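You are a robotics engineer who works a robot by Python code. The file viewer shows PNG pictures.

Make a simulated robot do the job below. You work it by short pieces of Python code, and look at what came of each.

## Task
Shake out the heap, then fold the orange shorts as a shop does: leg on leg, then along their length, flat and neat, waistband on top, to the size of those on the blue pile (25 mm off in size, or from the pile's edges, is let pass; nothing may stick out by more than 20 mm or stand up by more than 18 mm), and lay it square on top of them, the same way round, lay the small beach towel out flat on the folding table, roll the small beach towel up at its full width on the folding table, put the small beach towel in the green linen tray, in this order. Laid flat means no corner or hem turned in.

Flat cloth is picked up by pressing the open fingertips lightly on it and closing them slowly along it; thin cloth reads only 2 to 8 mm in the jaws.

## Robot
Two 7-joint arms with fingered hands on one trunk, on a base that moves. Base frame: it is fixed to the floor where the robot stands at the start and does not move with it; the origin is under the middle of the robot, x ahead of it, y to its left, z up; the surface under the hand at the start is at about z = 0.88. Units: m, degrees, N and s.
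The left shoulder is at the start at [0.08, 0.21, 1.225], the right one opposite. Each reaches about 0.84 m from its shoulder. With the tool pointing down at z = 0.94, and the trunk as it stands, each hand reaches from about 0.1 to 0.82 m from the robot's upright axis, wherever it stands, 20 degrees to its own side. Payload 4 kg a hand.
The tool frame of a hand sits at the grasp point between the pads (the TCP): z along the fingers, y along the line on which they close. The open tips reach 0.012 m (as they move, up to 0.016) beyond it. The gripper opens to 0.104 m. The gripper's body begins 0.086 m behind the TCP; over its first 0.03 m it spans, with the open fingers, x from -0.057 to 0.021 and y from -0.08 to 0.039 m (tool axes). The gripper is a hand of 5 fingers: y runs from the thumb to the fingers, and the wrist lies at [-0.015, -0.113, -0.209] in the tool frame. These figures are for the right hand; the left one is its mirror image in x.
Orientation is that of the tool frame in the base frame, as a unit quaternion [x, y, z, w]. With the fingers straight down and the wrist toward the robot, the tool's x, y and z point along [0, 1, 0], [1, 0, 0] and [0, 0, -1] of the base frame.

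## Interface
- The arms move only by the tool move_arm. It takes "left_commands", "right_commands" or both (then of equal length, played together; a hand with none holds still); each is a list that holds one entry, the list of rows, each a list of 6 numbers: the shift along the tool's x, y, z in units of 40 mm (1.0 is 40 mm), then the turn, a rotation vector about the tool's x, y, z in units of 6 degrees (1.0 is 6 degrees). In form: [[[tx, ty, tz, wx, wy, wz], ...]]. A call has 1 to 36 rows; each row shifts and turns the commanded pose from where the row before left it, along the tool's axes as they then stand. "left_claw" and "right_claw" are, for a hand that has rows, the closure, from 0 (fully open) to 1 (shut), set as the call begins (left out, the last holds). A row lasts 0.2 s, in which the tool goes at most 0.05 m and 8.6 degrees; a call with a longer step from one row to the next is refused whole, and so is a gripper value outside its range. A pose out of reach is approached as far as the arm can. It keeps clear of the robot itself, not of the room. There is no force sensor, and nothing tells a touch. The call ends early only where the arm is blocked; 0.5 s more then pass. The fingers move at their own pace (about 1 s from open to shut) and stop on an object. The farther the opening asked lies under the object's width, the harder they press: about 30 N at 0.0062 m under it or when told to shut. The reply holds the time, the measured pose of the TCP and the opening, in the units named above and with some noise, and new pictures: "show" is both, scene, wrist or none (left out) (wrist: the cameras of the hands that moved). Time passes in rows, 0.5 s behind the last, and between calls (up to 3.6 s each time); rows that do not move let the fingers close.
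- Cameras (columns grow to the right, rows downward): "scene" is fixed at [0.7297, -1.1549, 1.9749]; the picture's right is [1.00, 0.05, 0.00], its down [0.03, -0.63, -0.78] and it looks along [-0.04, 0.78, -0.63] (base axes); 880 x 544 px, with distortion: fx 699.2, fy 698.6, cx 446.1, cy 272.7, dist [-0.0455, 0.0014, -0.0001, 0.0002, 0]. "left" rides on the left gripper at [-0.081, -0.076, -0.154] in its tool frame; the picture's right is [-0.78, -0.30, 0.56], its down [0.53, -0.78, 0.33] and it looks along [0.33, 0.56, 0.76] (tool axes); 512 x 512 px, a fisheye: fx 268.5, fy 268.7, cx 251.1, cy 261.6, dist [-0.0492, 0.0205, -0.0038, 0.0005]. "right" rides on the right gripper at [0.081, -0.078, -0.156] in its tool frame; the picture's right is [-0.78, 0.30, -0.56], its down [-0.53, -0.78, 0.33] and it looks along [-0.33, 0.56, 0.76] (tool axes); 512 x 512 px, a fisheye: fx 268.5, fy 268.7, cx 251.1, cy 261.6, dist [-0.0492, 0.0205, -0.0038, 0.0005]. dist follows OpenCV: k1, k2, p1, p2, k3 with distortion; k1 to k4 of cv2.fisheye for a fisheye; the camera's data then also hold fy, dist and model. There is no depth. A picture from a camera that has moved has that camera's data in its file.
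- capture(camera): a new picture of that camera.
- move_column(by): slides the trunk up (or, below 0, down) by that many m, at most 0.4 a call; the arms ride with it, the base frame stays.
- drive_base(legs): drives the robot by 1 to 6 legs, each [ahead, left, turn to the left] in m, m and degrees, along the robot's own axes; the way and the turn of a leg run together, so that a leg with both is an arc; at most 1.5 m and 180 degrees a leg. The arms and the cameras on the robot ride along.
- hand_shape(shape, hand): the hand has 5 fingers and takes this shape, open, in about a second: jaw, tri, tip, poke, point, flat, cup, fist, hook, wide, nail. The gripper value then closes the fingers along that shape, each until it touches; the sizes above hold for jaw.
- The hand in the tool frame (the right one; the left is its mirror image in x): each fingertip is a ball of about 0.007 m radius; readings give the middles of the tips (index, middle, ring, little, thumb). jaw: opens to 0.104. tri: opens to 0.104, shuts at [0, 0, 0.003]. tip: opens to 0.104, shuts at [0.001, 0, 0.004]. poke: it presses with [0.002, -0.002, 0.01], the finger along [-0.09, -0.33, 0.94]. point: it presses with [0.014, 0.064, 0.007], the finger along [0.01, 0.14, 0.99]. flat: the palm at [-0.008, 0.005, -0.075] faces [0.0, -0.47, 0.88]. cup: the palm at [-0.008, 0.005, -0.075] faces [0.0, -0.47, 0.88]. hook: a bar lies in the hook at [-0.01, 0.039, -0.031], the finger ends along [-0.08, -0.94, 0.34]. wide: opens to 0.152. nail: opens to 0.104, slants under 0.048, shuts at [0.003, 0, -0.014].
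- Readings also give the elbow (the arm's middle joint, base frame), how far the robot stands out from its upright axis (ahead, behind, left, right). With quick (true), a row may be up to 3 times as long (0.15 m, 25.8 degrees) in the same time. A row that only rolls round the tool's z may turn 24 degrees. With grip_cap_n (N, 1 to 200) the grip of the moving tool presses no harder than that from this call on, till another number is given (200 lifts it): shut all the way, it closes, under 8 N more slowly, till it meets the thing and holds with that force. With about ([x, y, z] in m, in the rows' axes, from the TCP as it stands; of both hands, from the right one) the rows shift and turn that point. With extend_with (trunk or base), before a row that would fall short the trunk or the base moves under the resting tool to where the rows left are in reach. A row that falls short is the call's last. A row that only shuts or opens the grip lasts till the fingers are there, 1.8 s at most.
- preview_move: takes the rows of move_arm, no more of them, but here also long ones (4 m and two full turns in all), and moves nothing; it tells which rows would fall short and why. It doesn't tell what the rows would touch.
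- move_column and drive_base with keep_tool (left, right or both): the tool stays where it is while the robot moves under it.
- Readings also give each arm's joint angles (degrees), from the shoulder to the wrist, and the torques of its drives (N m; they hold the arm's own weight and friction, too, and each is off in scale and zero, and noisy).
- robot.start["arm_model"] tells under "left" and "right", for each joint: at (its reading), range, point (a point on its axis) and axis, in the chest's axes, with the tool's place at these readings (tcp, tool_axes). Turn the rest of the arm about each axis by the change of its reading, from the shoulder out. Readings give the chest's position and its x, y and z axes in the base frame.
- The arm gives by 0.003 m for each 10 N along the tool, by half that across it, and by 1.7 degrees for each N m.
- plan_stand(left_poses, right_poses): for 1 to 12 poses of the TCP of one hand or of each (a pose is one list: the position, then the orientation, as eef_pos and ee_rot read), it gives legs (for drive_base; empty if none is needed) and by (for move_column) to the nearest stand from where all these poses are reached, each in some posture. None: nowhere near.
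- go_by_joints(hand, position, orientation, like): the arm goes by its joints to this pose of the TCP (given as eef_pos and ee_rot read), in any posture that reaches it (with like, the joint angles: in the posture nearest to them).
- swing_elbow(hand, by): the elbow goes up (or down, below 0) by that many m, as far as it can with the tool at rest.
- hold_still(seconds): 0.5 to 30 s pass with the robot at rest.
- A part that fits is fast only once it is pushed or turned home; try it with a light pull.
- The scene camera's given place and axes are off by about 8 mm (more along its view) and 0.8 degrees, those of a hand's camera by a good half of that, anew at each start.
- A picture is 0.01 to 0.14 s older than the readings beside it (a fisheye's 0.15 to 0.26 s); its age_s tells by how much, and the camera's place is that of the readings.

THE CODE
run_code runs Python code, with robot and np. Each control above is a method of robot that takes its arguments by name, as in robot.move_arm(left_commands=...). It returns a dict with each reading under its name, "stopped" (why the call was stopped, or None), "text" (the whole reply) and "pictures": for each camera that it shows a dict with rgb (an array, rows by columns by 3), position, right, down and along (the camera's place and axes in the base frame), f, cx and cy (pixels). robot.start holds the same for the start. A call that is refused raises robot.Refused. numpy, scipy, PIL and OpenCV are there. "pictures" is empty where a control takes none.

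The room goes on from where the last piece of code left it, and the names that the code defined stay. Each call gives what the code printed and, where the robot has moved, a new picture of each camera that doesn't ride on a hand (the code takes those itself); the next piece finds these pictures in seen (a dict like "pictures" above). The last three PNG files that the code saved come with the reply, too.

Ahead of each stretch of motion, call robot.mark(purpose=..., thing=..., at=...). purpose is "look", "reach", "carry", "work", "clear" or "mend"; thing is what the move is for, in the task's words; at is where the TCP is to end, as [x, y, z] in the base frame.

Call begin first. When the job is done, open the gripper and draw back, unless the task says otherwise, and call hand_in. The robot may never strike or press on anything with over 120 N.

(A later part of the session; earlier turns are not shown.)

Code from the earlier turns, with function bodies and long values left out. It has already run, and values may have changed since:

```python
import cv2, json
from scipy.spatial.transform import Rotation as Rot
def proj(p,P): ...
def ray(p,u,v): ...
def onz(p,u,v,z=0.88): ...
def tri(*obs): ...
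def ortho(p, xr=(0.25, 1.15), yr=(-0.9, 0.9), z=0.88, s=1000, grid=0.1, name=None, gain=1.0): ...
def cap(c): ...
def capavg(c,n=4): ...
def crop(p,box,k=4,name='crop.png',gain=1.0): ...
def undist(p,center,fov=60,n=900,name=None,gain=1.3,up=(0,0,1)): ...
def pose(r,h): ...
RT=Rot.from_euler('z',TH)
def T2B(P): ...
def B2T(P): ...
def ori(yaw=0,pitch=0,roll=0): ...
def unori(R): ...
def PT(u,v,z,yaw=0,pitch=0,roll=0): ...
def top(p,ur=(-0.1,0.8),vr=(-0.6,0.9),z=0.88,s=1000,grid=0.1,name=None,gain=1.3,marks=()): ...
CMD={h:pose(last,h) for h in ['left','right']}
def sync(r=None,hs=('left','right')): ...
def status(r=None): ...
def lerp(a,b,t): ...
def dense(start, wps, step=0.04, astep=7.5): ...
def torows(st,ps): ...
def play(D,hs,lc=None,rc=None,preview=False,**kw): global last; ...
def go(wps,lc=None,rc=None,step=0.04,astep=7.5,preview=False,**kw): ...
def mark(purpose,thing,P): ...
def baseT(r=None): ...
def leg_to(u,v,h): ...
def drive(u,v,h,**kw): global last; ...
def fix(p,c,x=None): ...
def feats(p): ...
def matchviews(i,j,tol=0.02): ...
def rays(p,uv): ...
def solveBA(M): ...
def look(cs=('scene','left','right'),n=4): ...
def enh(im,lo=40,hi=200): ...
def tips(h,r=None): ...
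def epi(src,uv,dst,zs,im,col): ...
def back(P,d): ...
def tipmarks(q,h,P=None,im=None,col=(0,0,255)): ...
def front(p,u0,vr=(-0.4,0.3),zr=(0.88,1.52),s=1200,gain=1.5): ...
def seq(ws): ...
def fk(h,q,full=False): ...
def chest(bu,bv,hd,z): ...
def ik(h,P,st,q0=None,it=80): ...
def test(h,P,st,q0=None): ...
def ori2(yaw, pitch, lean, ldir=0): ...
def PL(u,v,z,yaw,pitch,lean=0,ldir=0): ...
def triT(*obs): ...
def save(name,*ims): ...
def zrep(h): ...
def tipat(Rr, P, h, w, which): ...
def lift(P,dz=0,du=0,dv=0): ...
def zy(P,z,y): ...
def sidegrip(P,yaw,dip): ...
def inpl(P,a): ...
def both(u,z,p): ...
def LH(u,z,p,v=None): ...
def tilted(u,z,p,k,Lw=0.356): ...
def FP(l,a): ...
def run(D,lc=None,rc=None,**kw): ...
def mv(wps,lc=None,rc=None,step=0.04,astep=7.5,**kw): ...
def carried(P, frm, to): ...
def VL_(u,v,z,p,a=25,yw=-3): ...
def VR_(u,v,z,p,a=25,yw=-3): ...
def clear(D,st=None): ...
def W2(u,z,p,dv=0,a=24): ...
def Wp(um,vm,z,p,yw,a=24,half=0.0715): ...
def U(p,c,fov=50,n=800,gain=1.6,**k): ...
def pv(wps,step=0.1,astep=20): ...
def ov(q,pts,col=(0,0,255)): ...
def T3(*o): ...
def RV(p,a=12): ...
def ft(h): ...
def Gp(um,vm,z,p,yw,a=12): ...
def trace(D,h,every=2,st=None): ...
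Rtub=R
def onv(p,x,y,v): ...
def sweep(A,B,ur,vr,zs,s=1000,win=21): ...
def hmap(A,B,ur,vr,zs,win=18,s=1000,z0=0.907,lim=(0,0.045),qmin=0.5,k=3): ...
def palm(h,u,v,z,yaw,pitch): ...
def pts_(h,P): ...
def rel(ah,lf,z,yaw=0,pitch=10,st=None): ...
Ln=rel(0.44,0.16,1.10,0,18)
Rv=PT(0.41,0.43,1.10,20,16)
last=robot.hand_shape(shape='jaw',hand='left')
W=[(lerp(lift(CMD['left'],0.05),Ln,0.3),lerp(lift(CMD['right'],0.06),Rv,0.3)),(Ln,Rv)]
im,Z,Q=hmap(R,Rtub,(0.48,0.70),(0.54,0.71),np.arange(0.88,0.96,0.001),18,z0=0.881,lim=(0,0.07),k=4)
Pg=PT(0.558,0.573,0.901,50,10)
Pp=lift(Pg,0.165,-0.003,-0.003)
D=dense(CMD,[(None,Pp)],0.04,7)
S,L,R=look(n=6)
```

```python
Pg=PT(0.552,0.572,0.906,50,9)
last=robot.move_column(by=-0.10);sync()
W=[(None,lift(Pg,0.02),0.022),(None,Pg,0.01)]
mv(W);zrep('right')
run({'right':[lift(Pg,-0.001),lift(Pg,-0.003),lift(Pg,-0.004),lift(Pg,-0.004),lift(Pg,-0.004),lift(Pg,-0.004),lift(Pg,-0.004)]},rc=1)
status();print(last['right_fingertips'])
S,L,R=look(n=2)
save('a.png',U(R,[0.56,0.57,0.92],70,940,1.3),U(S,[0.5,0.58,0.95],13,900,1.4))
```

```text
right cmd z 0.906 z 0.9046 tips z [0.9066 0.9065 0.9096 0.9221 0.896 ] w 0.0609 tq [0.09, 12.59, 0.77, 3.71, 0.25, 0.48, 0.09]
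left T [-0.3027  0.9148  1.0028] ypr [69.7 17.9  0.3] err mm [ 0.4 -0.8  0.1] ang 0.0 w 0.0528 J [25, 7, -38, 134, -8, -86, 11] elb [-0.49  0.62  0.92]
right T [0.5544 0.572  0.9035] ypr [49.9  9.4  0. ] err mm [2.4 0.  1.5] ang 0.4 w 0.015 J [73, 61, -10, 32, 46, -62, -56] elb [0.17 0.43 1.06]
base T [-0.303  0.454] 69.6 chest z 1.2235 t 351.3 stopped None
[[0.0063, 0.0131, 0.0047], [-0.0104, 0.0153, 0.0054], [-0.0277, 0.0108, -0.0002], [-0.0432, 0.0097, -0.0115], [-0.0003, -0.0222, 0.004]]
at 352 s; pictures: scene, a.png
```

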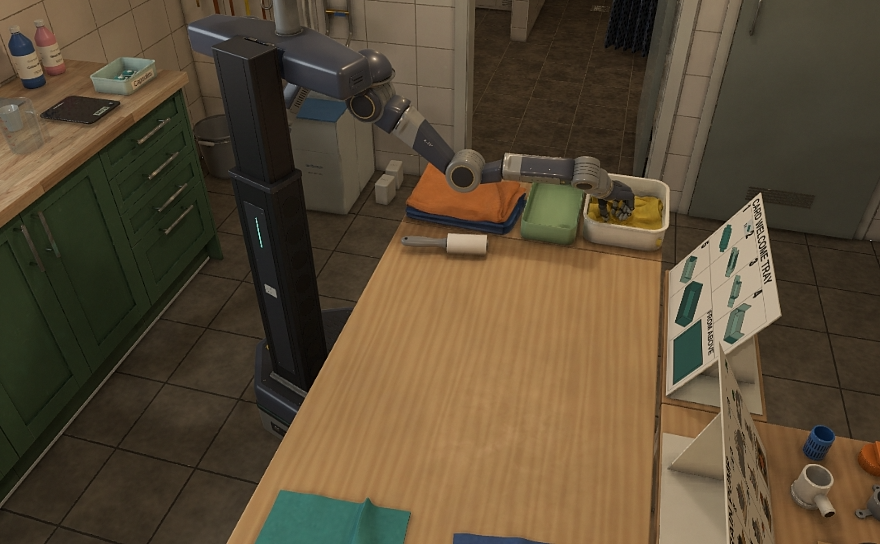

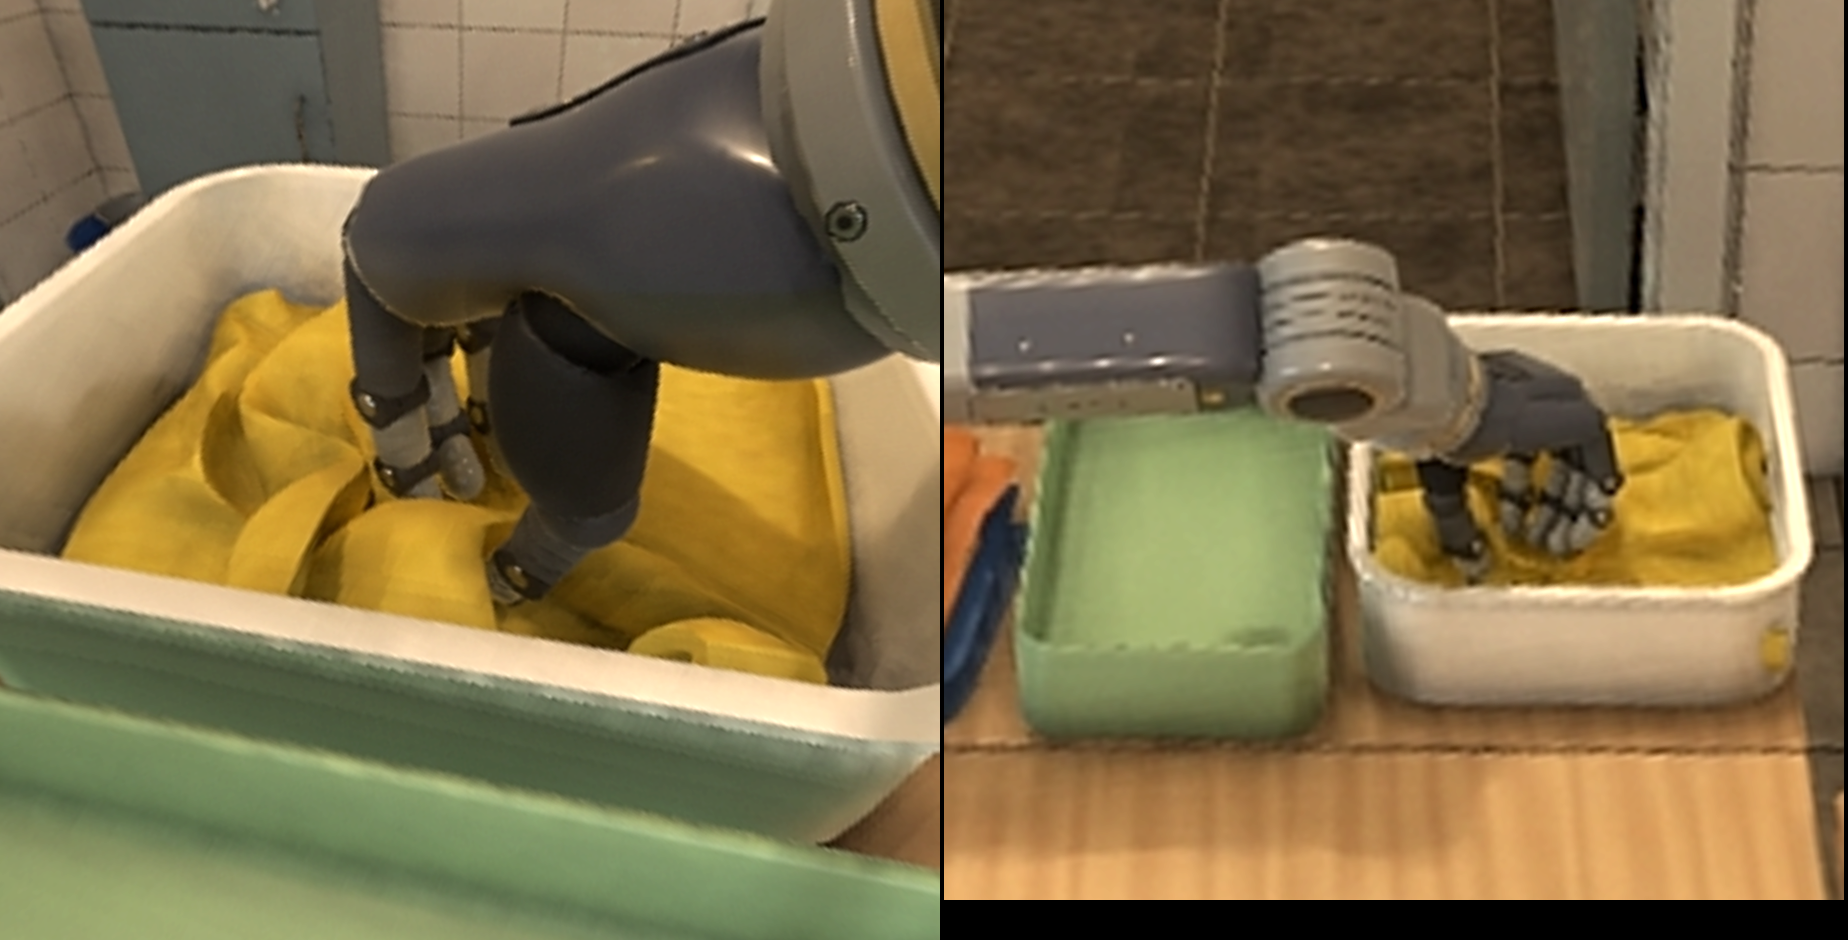

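```python
mark('carry','small beach towel',lift(Pg,0.45))
run({'right':[lift(Pg,-0.002),lift(Pg,-0.001),lift(Pg,0),lift(Pg,0.001),lift(Pg,0.003),lift(Pg,0.008),lift(Pg,0.018),lift(Pg,0.032),lift(Pg,0.05),lift(Pg,0.07),lift(Pg,0.09)]})
status();print(last['right_fingertips'])
S,L,R=look(n=2)
save('a.png',U(R,[0.56,0.57,0.95],70,940,1.3),U(S,[0.5,0.58,0.98],13,900,1.4))
```

```text
left T [-0.3021  0.9147  1.0028] ypr [69.7 17.9  0.3] err mm [ 0.9 -0.9  0.1] ang 0.0 w 0.0528 J [25, 7, -38, 134, -8, -86, 11] elb [-0.49  0.62  0.92]
right T [0.5552 0.5707 0.9951] ypr [49.8  9.1  0.2] err mm [ 3.2 -1.3 -0.9] ang 0.3 w 0.0 J [74, 67, -11, 39, 44, -73, -48] elb [0.18 0.43 1.09]
base T [-0.303  0.453] 69.6 chest z 1.2251 t 354.5 stopped None
[[0.0066, 0.0076, 0.0047], [-0.0113, 0.0058, 0.0038], [-0.0286, 0.0003, 0.0006], [-0.0431, 0.0021, -0.0117], [0.0023, -0.0128, 0.0027]]
at 355 s; pictures: scene, a.png
```

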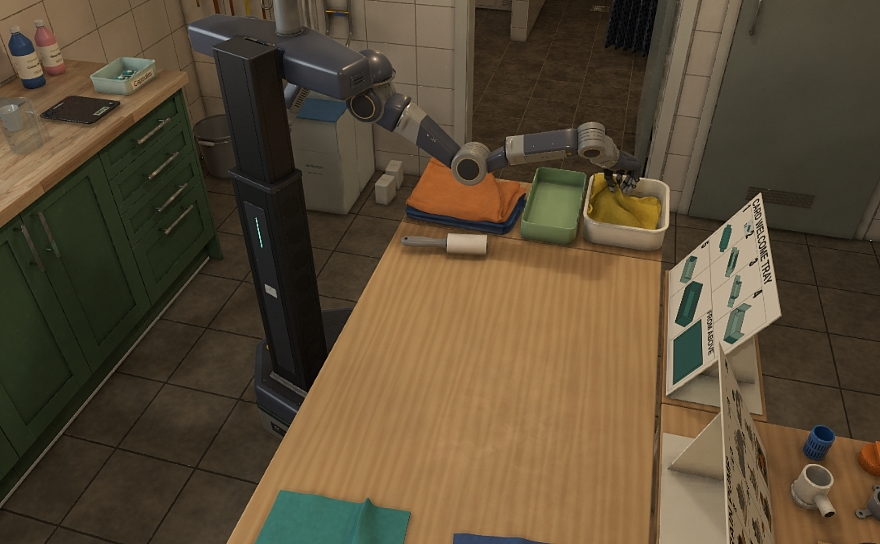

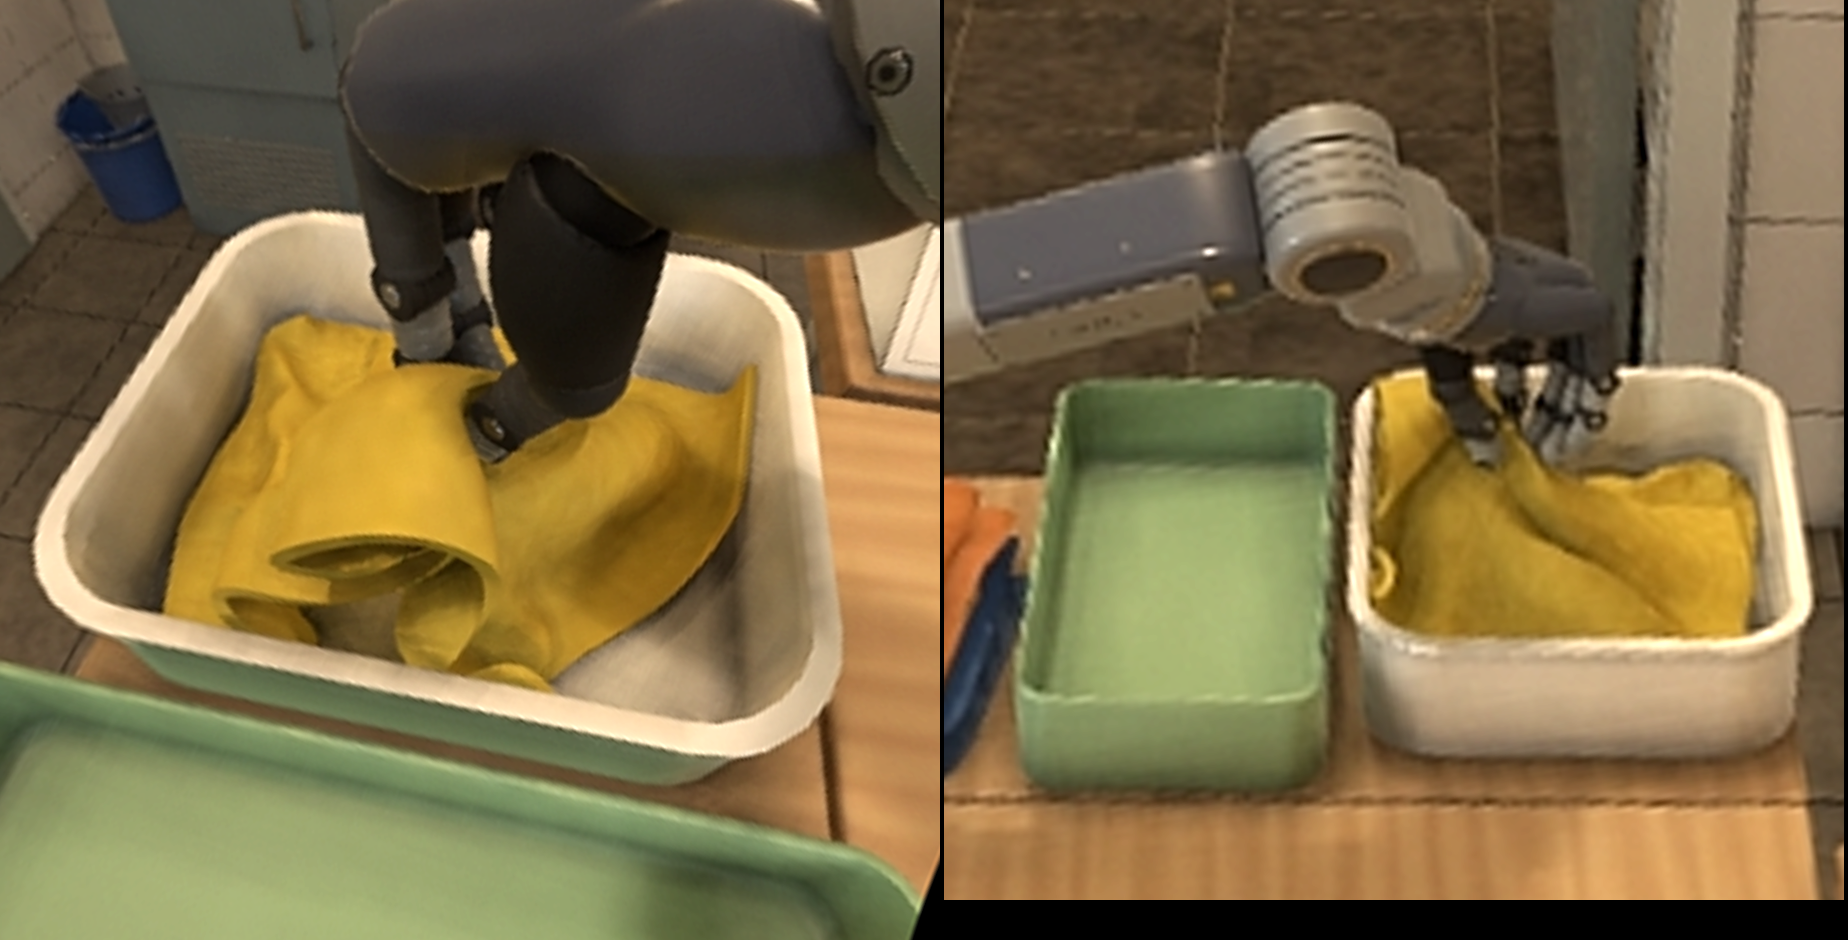

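```python
last=robot.move_column(by=0.225);sync()
Ph=PT(0.53,0.565,1.36,40,25)
mv([(None,Ph)],step=0.03)
status()
S,L,R=look(n=1)
save('a.png',R['rgb'],U(S,[0.5,0.58,1.13],20,900,1.4))
```

```text
left T [-0.3028  0.9161  1.2277] ypr [69.7 17.9  0.3] err mm [-0.9  0.   1.1] ang 0.1 w 0.0528 J [26, 7, -39, 134, -8, -86, 11] elb [-0.49  0.62  1.15]
right T [0.5309 0.5652 1.3612] ypr [40.4 24.8 -0.7] err mm [0.9 0.2 1.2] ang 0.7 w 0.0 J [76, 63, -7, 68, 42, -77, -29] elb [0.18 0.42 1.3 ]
base T [-0.303  0.453] 69.6 chest z 1.4493 t 359.9 stopped None
at 360 s; pictures: scene, a.png
```

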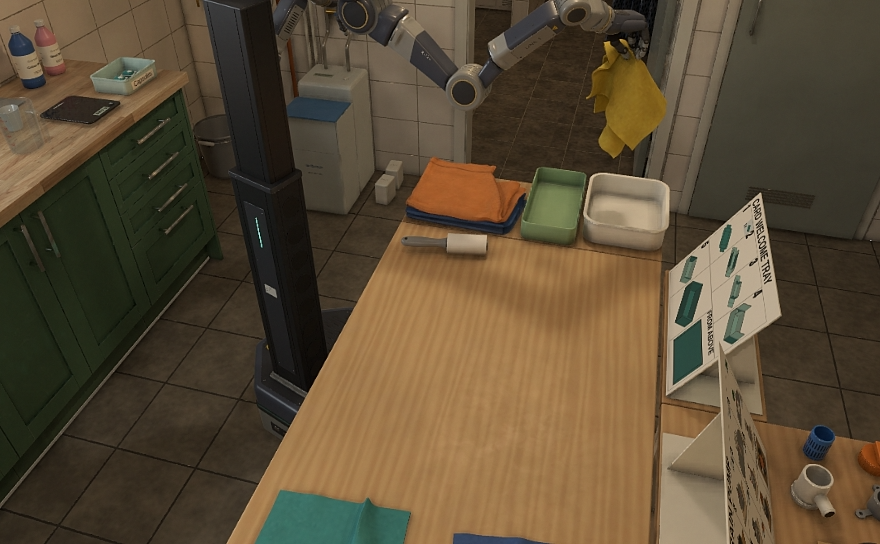

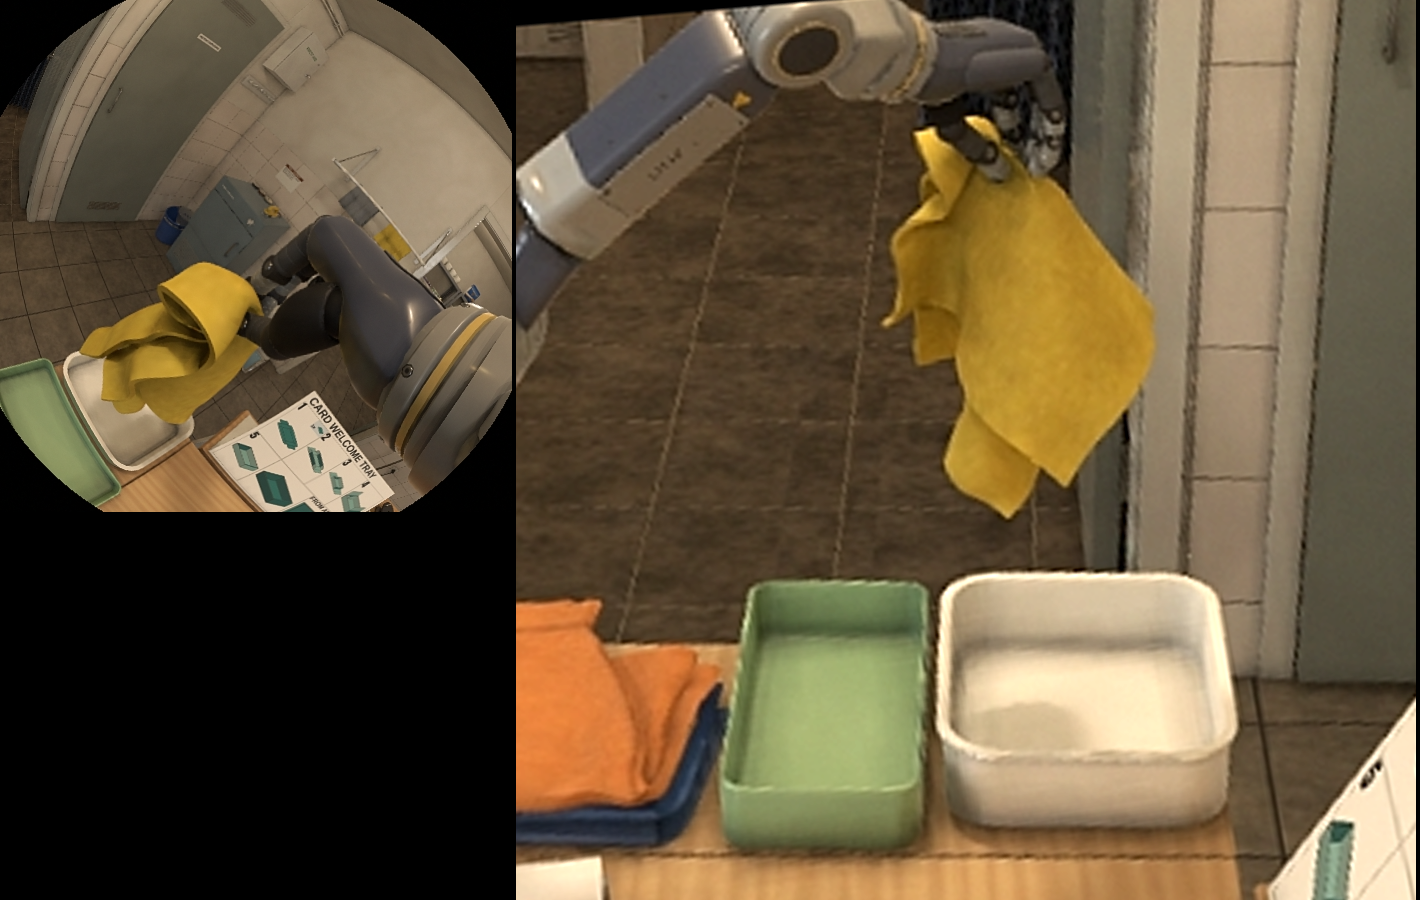

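```python
mark('carry','small beach towel',T2B([0.2,-0.05,1.36]))
drive(-0.53,0.34,35);status()
for st in [(-0.47,0.15,17,1.449),(-0.45,0.02,0,1.449)]: test('right',CMD['right'],st,last['right_joint angles'])
drive(-0.45,0.02,0,keep_tool='right');status()
S,L,R=look(n=1)
c=B2T(CMD['right'][0])-[0,0,0.17]
save('a.png',U(L,c,60,800,1.4),U(S,c,24,800,1.4))
save('b.png',L['rgb'],R['rgb'])
```

```text
left T [-0.2656  0.7171  1.2278] ypr [35.3 17.9  0.2] err mm [0. 0. 0.] ang 0.0 w 0.0528 J [26, 7, -39, 134, -8, -86, 11] elb [-0.59  0.58  1.15]
right T [ 0.2211 -0.0442  1.3622] ypr [ 5.7 25.  -0.2] err mm [0. 0. 0.] ang 0.0 w 0.0 J [76, 63, -7, 68, 42, -77, -29] elb [-0.15  0.04  1.3 ]
base T [-0.53   0.335] 35.2 chest z 1.4495 t 362.9 stopped None
right [ 0.221 -0.044  1.362] err 0.1 q [43, 53, -25, 96, 24, -81, 6] elbow [-0.13 -0.14  1.26] wrist [ 0.03 -0.08  1.5 ]
right [ 0.221 -0.044  1.362] err 0.0 q [9, 63, -38, 84, 12, -77, 29] elbow [-0.12 -0.24  1.3 ] wrist [ 0.03 -0.08  1.5 ]
left T [-0.0147  0.1767  1.2257] ypr [-0.5 17.9  0.3] err mm [0. 0. 0.] ang 0.0 w 0.0528 J [26, 7, -39, 135, -8, -86, 11] elb [-0.36  0.25  1.15]
right T [ 0.2202 -0.0488  1.3632] ypr [ 5.3 24.7 -0.3] err mm [0. 0. 0.] ang 0.0 w 0.0 J [7, 63, -36, 83, 10, -78, 28] elb [-0.12 -0.24  1.3 ]
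base T [-0.455  0.019] -0.5 chest z 1.4503 t 370.2 stopped None
at 370 s; pictures: scene, a.png, b.png
```

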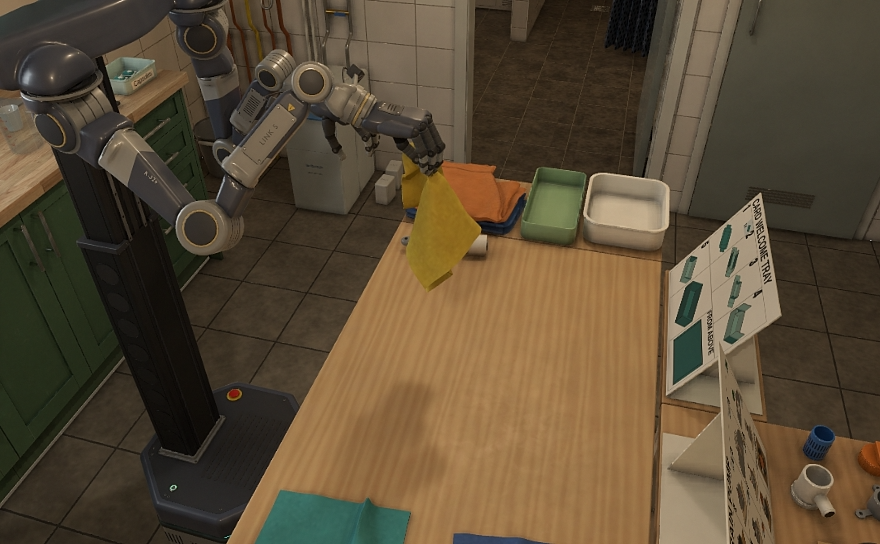

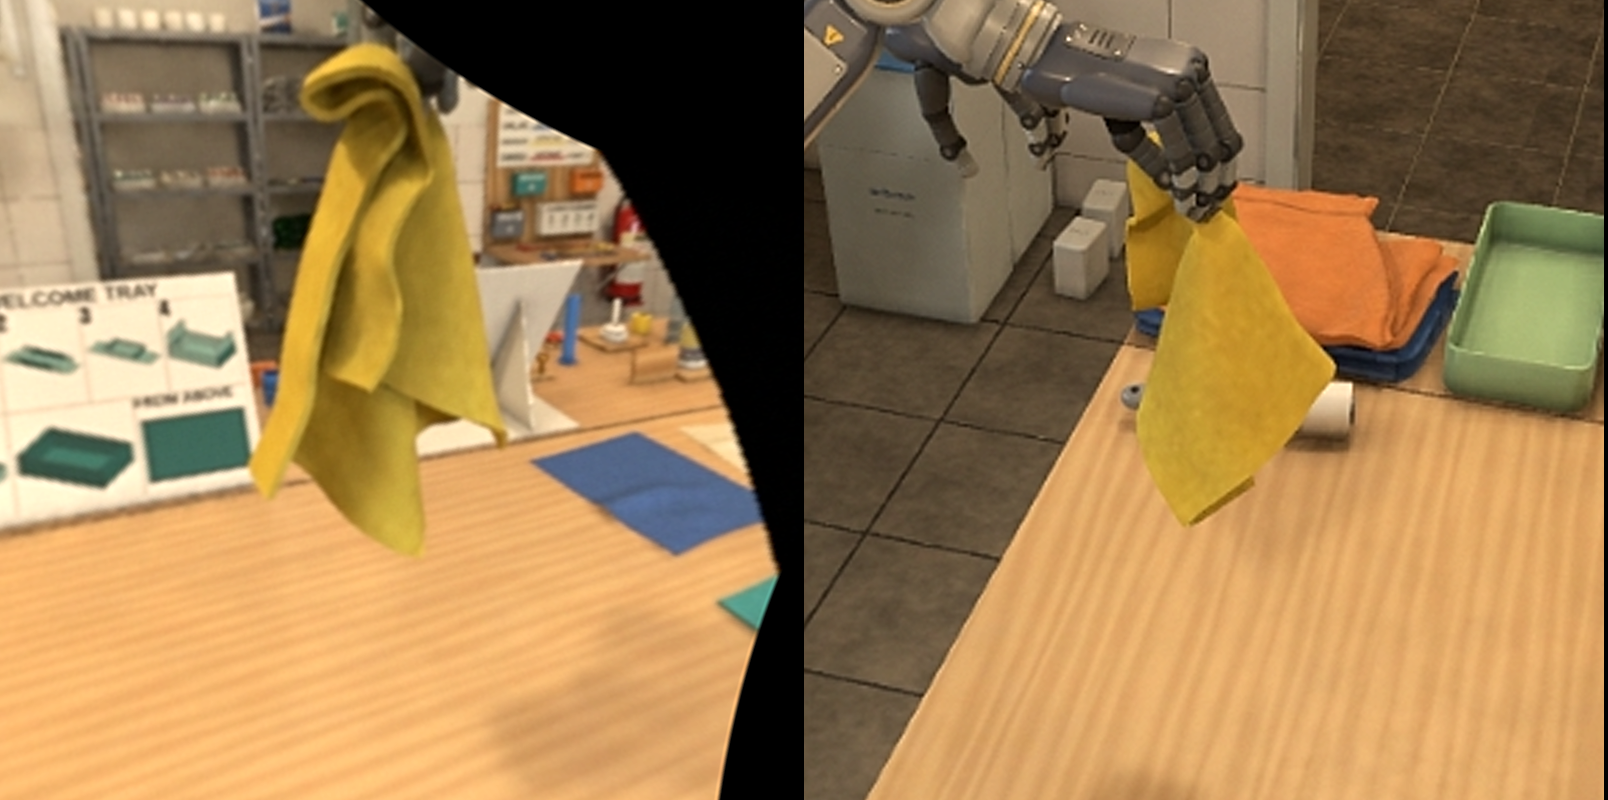

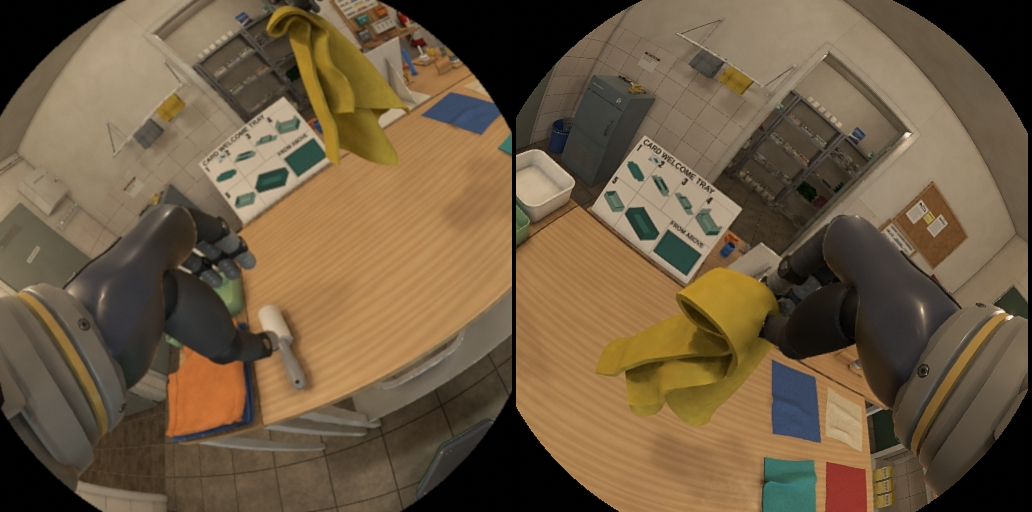

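```python
S,L,R=look(n=1)
c=np.array([0.2,-0.03,1.17])
qL=undist(L,T2B(c),50,800,gain=1.4);qR=undist(R,T2B(c),60,800,gain=1.4,up=RT.apply([1,0,0]));qS=undist(S,T2B(c),16,800,gain=1.4)
save('a.png',qL['rgb'],qR['rgb']);save('b.png',qS['rgb'])
print(B2T(L['position']),B2T(R['position']))
```

```text
[-0.14628484  0.09434311  1.35521628] [0.07145895 0.01972922 1.47615679]
at 373 s; pictures: a.png, b.png
```

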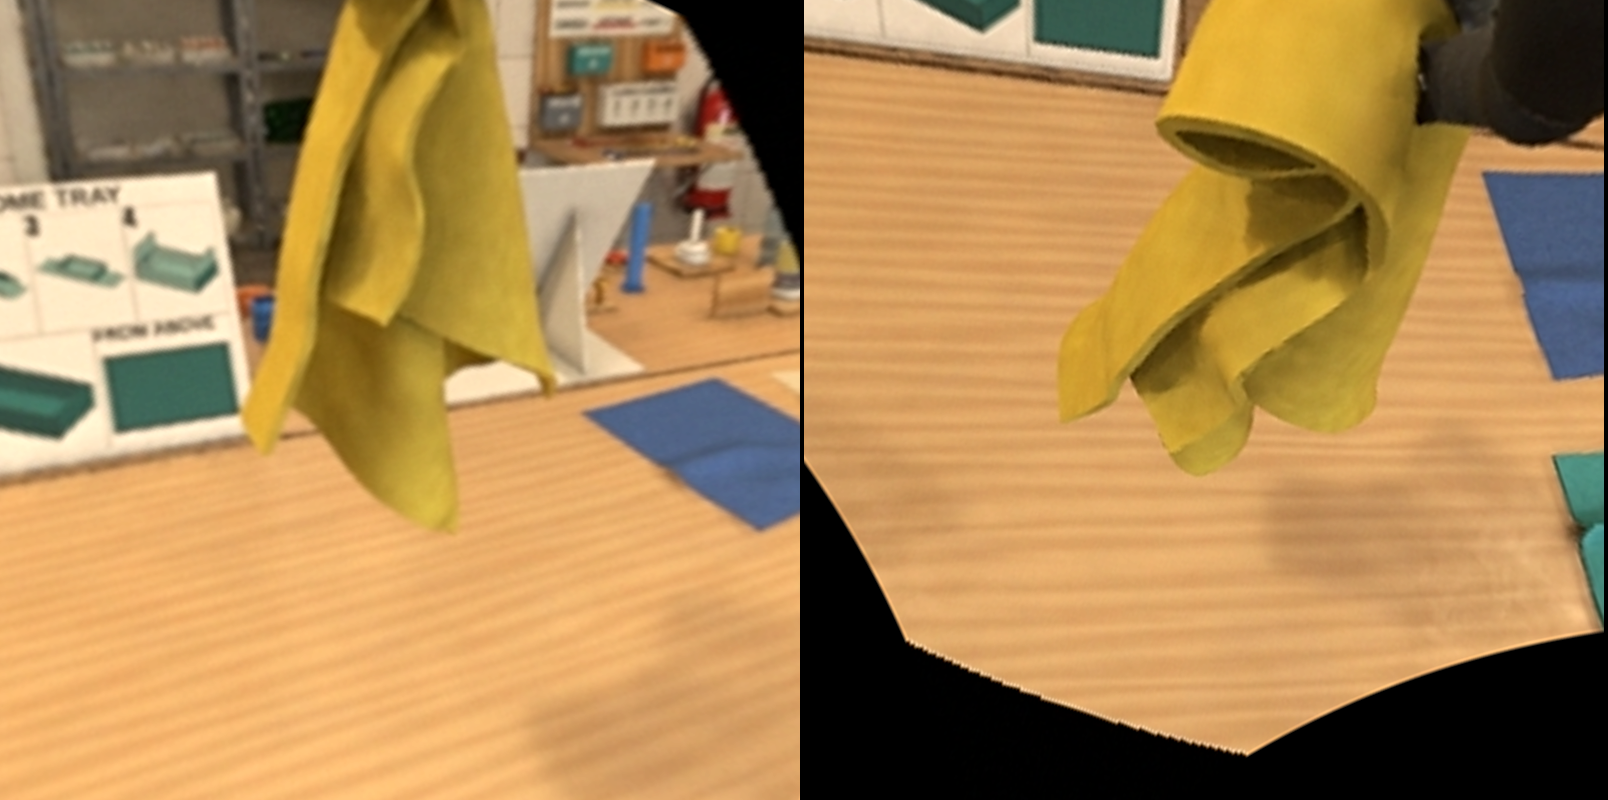

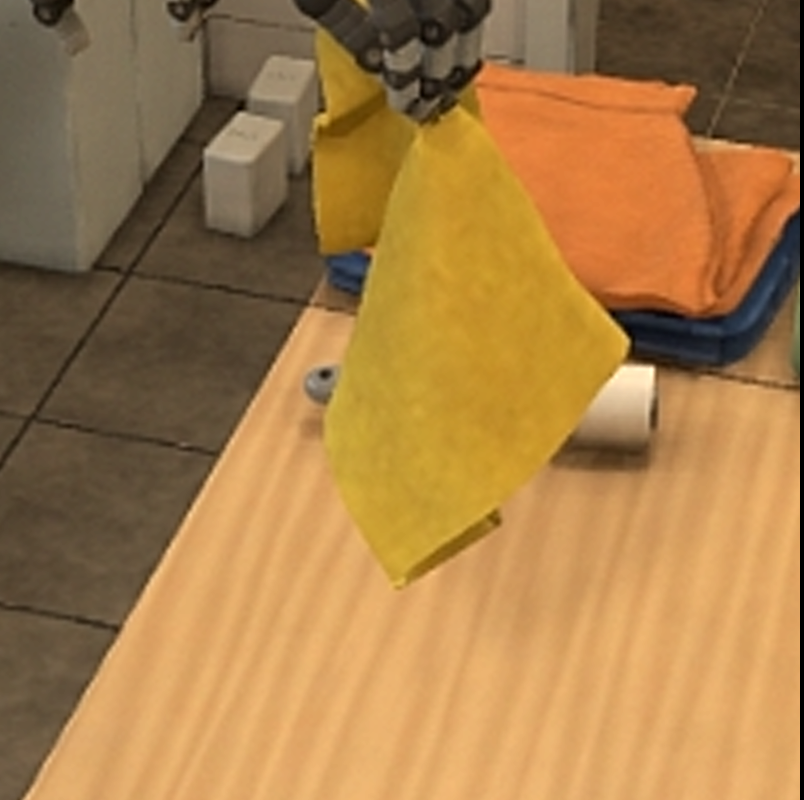

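```python
print('C1',T3((qL,269,452),(qR,261,421)),T3((qL,269,452),(qR,261,421),(qS,322,252)))
print('C3',T3((qL,386,324),(qR,368,453)))
print('C4',T3((qL,552,396),(qS,398,587)))
print('C2',T3((qL,455,530),(qS,500,520)))
print('C1 long edge',T3((qL,312,350),(qR,312,395)),T3((qL,322,280),(qR,345,345)))
print('C1 short edge',T3((qL,242,418),(qR,256,345)))
def epi(qa,x,y,qb,ds=np.arange(0.2,0.7,0.01)):
    return [(proj(qb,qa['position']+ray(qa,x,y)*d).round(),B2T(qa['position']+ray(qa,x,y)*d).round(3)) for d in ds]
imR=qR['rgb'].copy();imL=qL['rgb'].copy()
for (x,y),col in [((269,452),(255,0,0)),((242,418),(0,0,255)),((298,385),(0,160,0)),((320,300),(255,0,255)),((258,385),(0,0,0))]:
    cv2.circle(imL,(x,y),3,col,-1)
    for p_,X in epi(qL,x,y,qR): cv2.circle(imR,(int(p_[0]),int(p_[1])),2,col,-1)
save('a.png',cv2.resize(imL[200:600,150:550],None,fx=2,fy=2),cv2.resize(imR[150:550,150:550],None,fx=2,fy=2))
```

```text
C1 (array([0.189 , 0.0362, 1.1602]), array([0.6, 0.6])) (array([0.1535, 0.038 , 1.1959]), array([14.2, 21.2, 14.5]))
C3 (array([ 0.1527, -0.0077,  1.2298]), array([0.5, 0.5]))
C4 (array([ 0.229 , -0.1303,  1.1419]), array([0.3, 0.3]))
C2 (array([ 0.2311, -0.0485,  1.0934]), array([30.7, 30.7]))
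C1 long edge (array([0.1837, 0.0145, 1.2092]), array([1.3, 1.3])) (array([0.1948, 0.0047, 1.2358]), array([2.5, 2.5]))
C1 short edge (array([0.2301, 0.0414, 1.158 ]), array([0.2, 0.2]))
at 373 s; pictures: a.png
```

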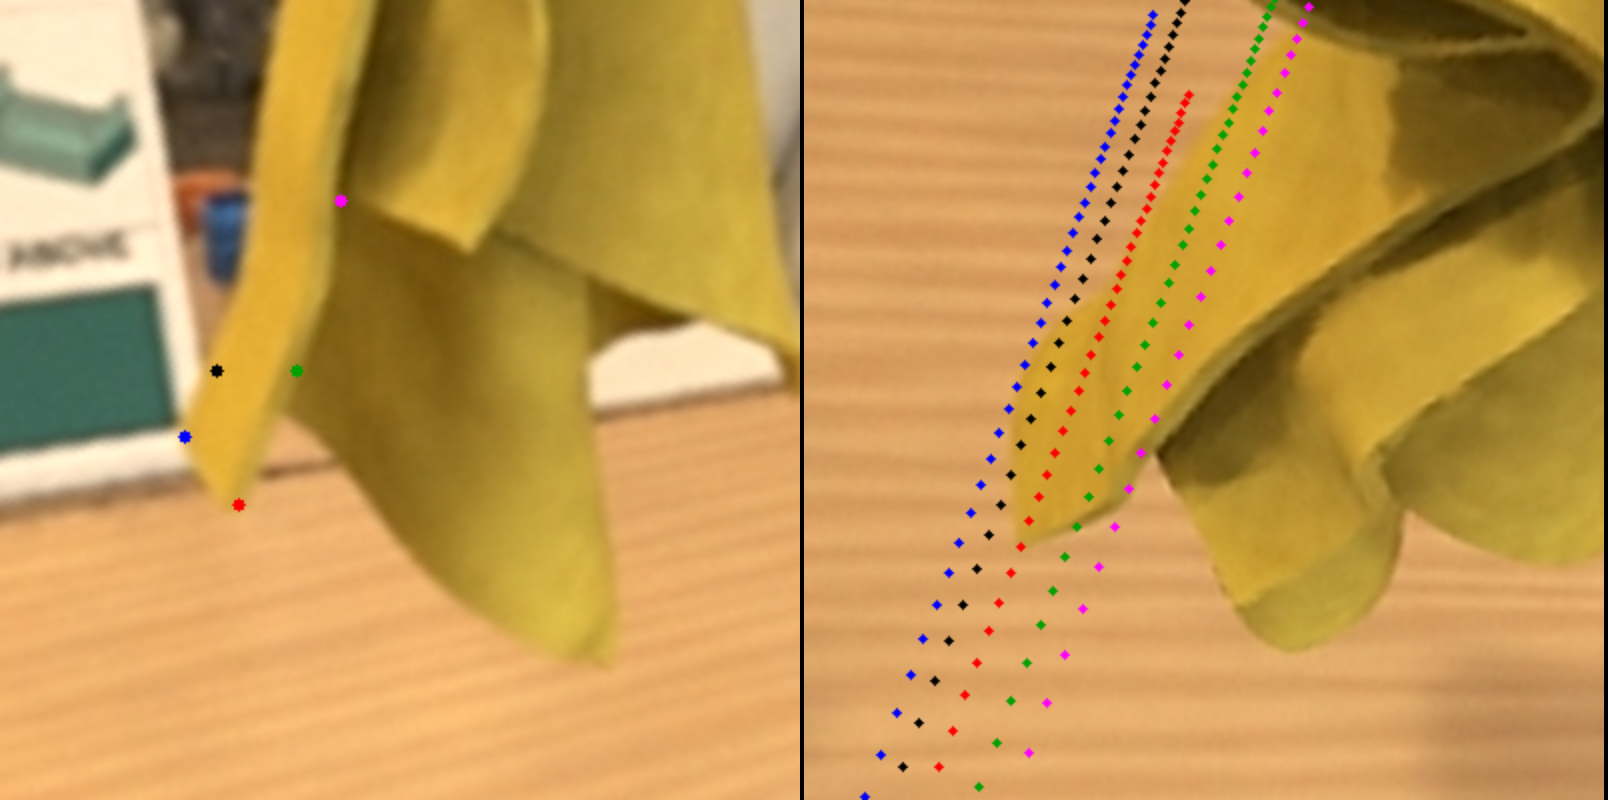

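```python
def PZ(p,z,y):
    z=np.array(z,float);z/=np.linalg.norm(z);y=np.array(y,float);y-=z*(y@z);y/=np.linalg.norm(y)
    return (T2B(p),RT*Rot.from_matrix(np.stack([np.cross(y,z),y,z],1)))
R0=CMD['right'];R1=PT(0.20,0.03,1.43,-20,25)
off=np.array([0.229,-0.1303,1.1419])-B2T(R0[0]);C4=B2T(R1[0])+Rot.from_euler('z',-25.3,degrees=True).apply(off);print(C4)
zd=np.array([0.76,-0.48,0.44]);yd=[0.53,0.85,0]
Lg=PZ(C4+[0,0,0.012],zd,yd);Lpre=back(Lg,0.11)
Lm=lerp(CMD['left'],Lpre,0.5);Lm=(T2B([-0.02,0.09,1.17]),Lm[1])
W=[(Lm,lerp(R0,R1,0.5)),(Lpre,R1)]
D=dense(CMD,W,0.035,7);print(len(D['left']));trace(D,'left',3);trace(D,'right',6)
test('left',Lg,(*baseT()[0],baseT()[1],1.45),last['left_joint angles'])
a={h+'_commands':[torows(CMD[h],D[h][:36])] for h in D};print(robot.preview_move(**a)['text'][:200])
```

```text
[ 0.17311129 -0.04741308  1.2087    ]
18
l 2 [-0.016  0.148  1.207] 0.1 [29, -14, -34, 134, -2, -58, 12] [-0.46  0.2   1.16]
l 5 [-0.018  0.119  1.189] 0.1 [26, -29, -27, 127, 15, -30, 9] [-0.52  0.17  1.2 ]
l 8 [-0.02  0.09  1.17] 0.1 [7, -31, -18, 115, 35, -2, 9] [-0.55  0.21  1.2 ]
l 11 [0.017 0.062 1.171] 0.2 [-2, -20, -20, 100, 42, 20, 22] [-0.49  0.24  1.17]
l 14 [0.053 0.034 1.172] 0.0 [-5, -5, -29, 81, 49, 43, 36] [-0.42  0.24  1.15]
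l 17 [0.09  0.005 1.172] 0.1 [-16, 14, -36, 57, 66, 69, 50] [-0.32  0.22  1.16]
r 5 [ 0.213 -0.023  1.385] 0.0 [0, 68, -37, 79, 2, -85, 38] [-0.11 -0.21  1.32]
r 11 [0.207 0.004 1.408] 0.0 [-7, 73, -39, 73, -5, -93, 46] [-0.1  -0.17  1.35]
r 17 [0.2  0.03 1.43] 0.0 [-15, 80, -40, 63, -10, -99, 53] [-0.09 -0.13  1.38]
left [ 0.173 -0.047  1.221] err 19.3 q [106, -47, -90, 52, -26, 48, 79] elbow [-0.34  0.01  1.25] wrist [-0.06 -0.04  1.13]
every row is in reach
left fingertips at the last pose, as now bent (base frame): [[0.562, 0.008, 1.182], [0.567, 0.003, 1.167], [0.571, 0.001, 1.15], [0.568, 0.005, 1.132], [0.517, -0.041, 1.176]]
ri
at 373 s; pictures: scene
```

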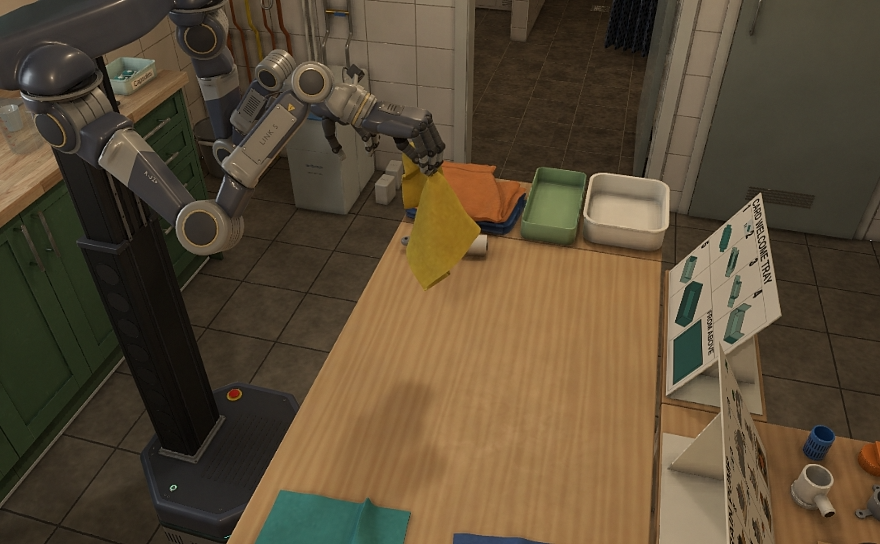

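```python
mark('reach','small beach towel: corner',Lg)
run(D,0.5,None);status()
S,L,R=look(n=1)
qL=undist(L,T2B(C4+[0,0,0.03]),60,900,gain=1.4);qR=undist(R,T2B(C4),60,900,gain=1.4,up=RT.apply([1,0,0]));qS=undist(S,T2B(C4+[0,0,0.05]),18,900,gain=1.4)
save('a.png',qL['rgb'],qR['rgb']);save('b.png',qS['rgb'],L['rgb'])
```

```text
left T [0.0905 0.0037 1.1745] ypr [  57.6   -0.2 -116. ] err mm [ 1.  -1.7  2.2] ang 0.4 w 0.0527 J [-14, 14, -40, 59, 67, 69, 49] elb [-0.31  0.23  1.16]
right T [0.2008 0.0288 1.4279] ypr [-19.8  24.9  -0.1] err mm [ 0.8 -1.2 -2.1] ang 0.2 w 0.0 J [-15, 80, -39, 64, -10, -99, 52] elb [-0.09 -0.13  1.38]
base T [-0.455  0.019] -0.5 chest z 1.4496 t 377.3 stopped None
at 378 s; pictures: scene, a.png, b.png
```

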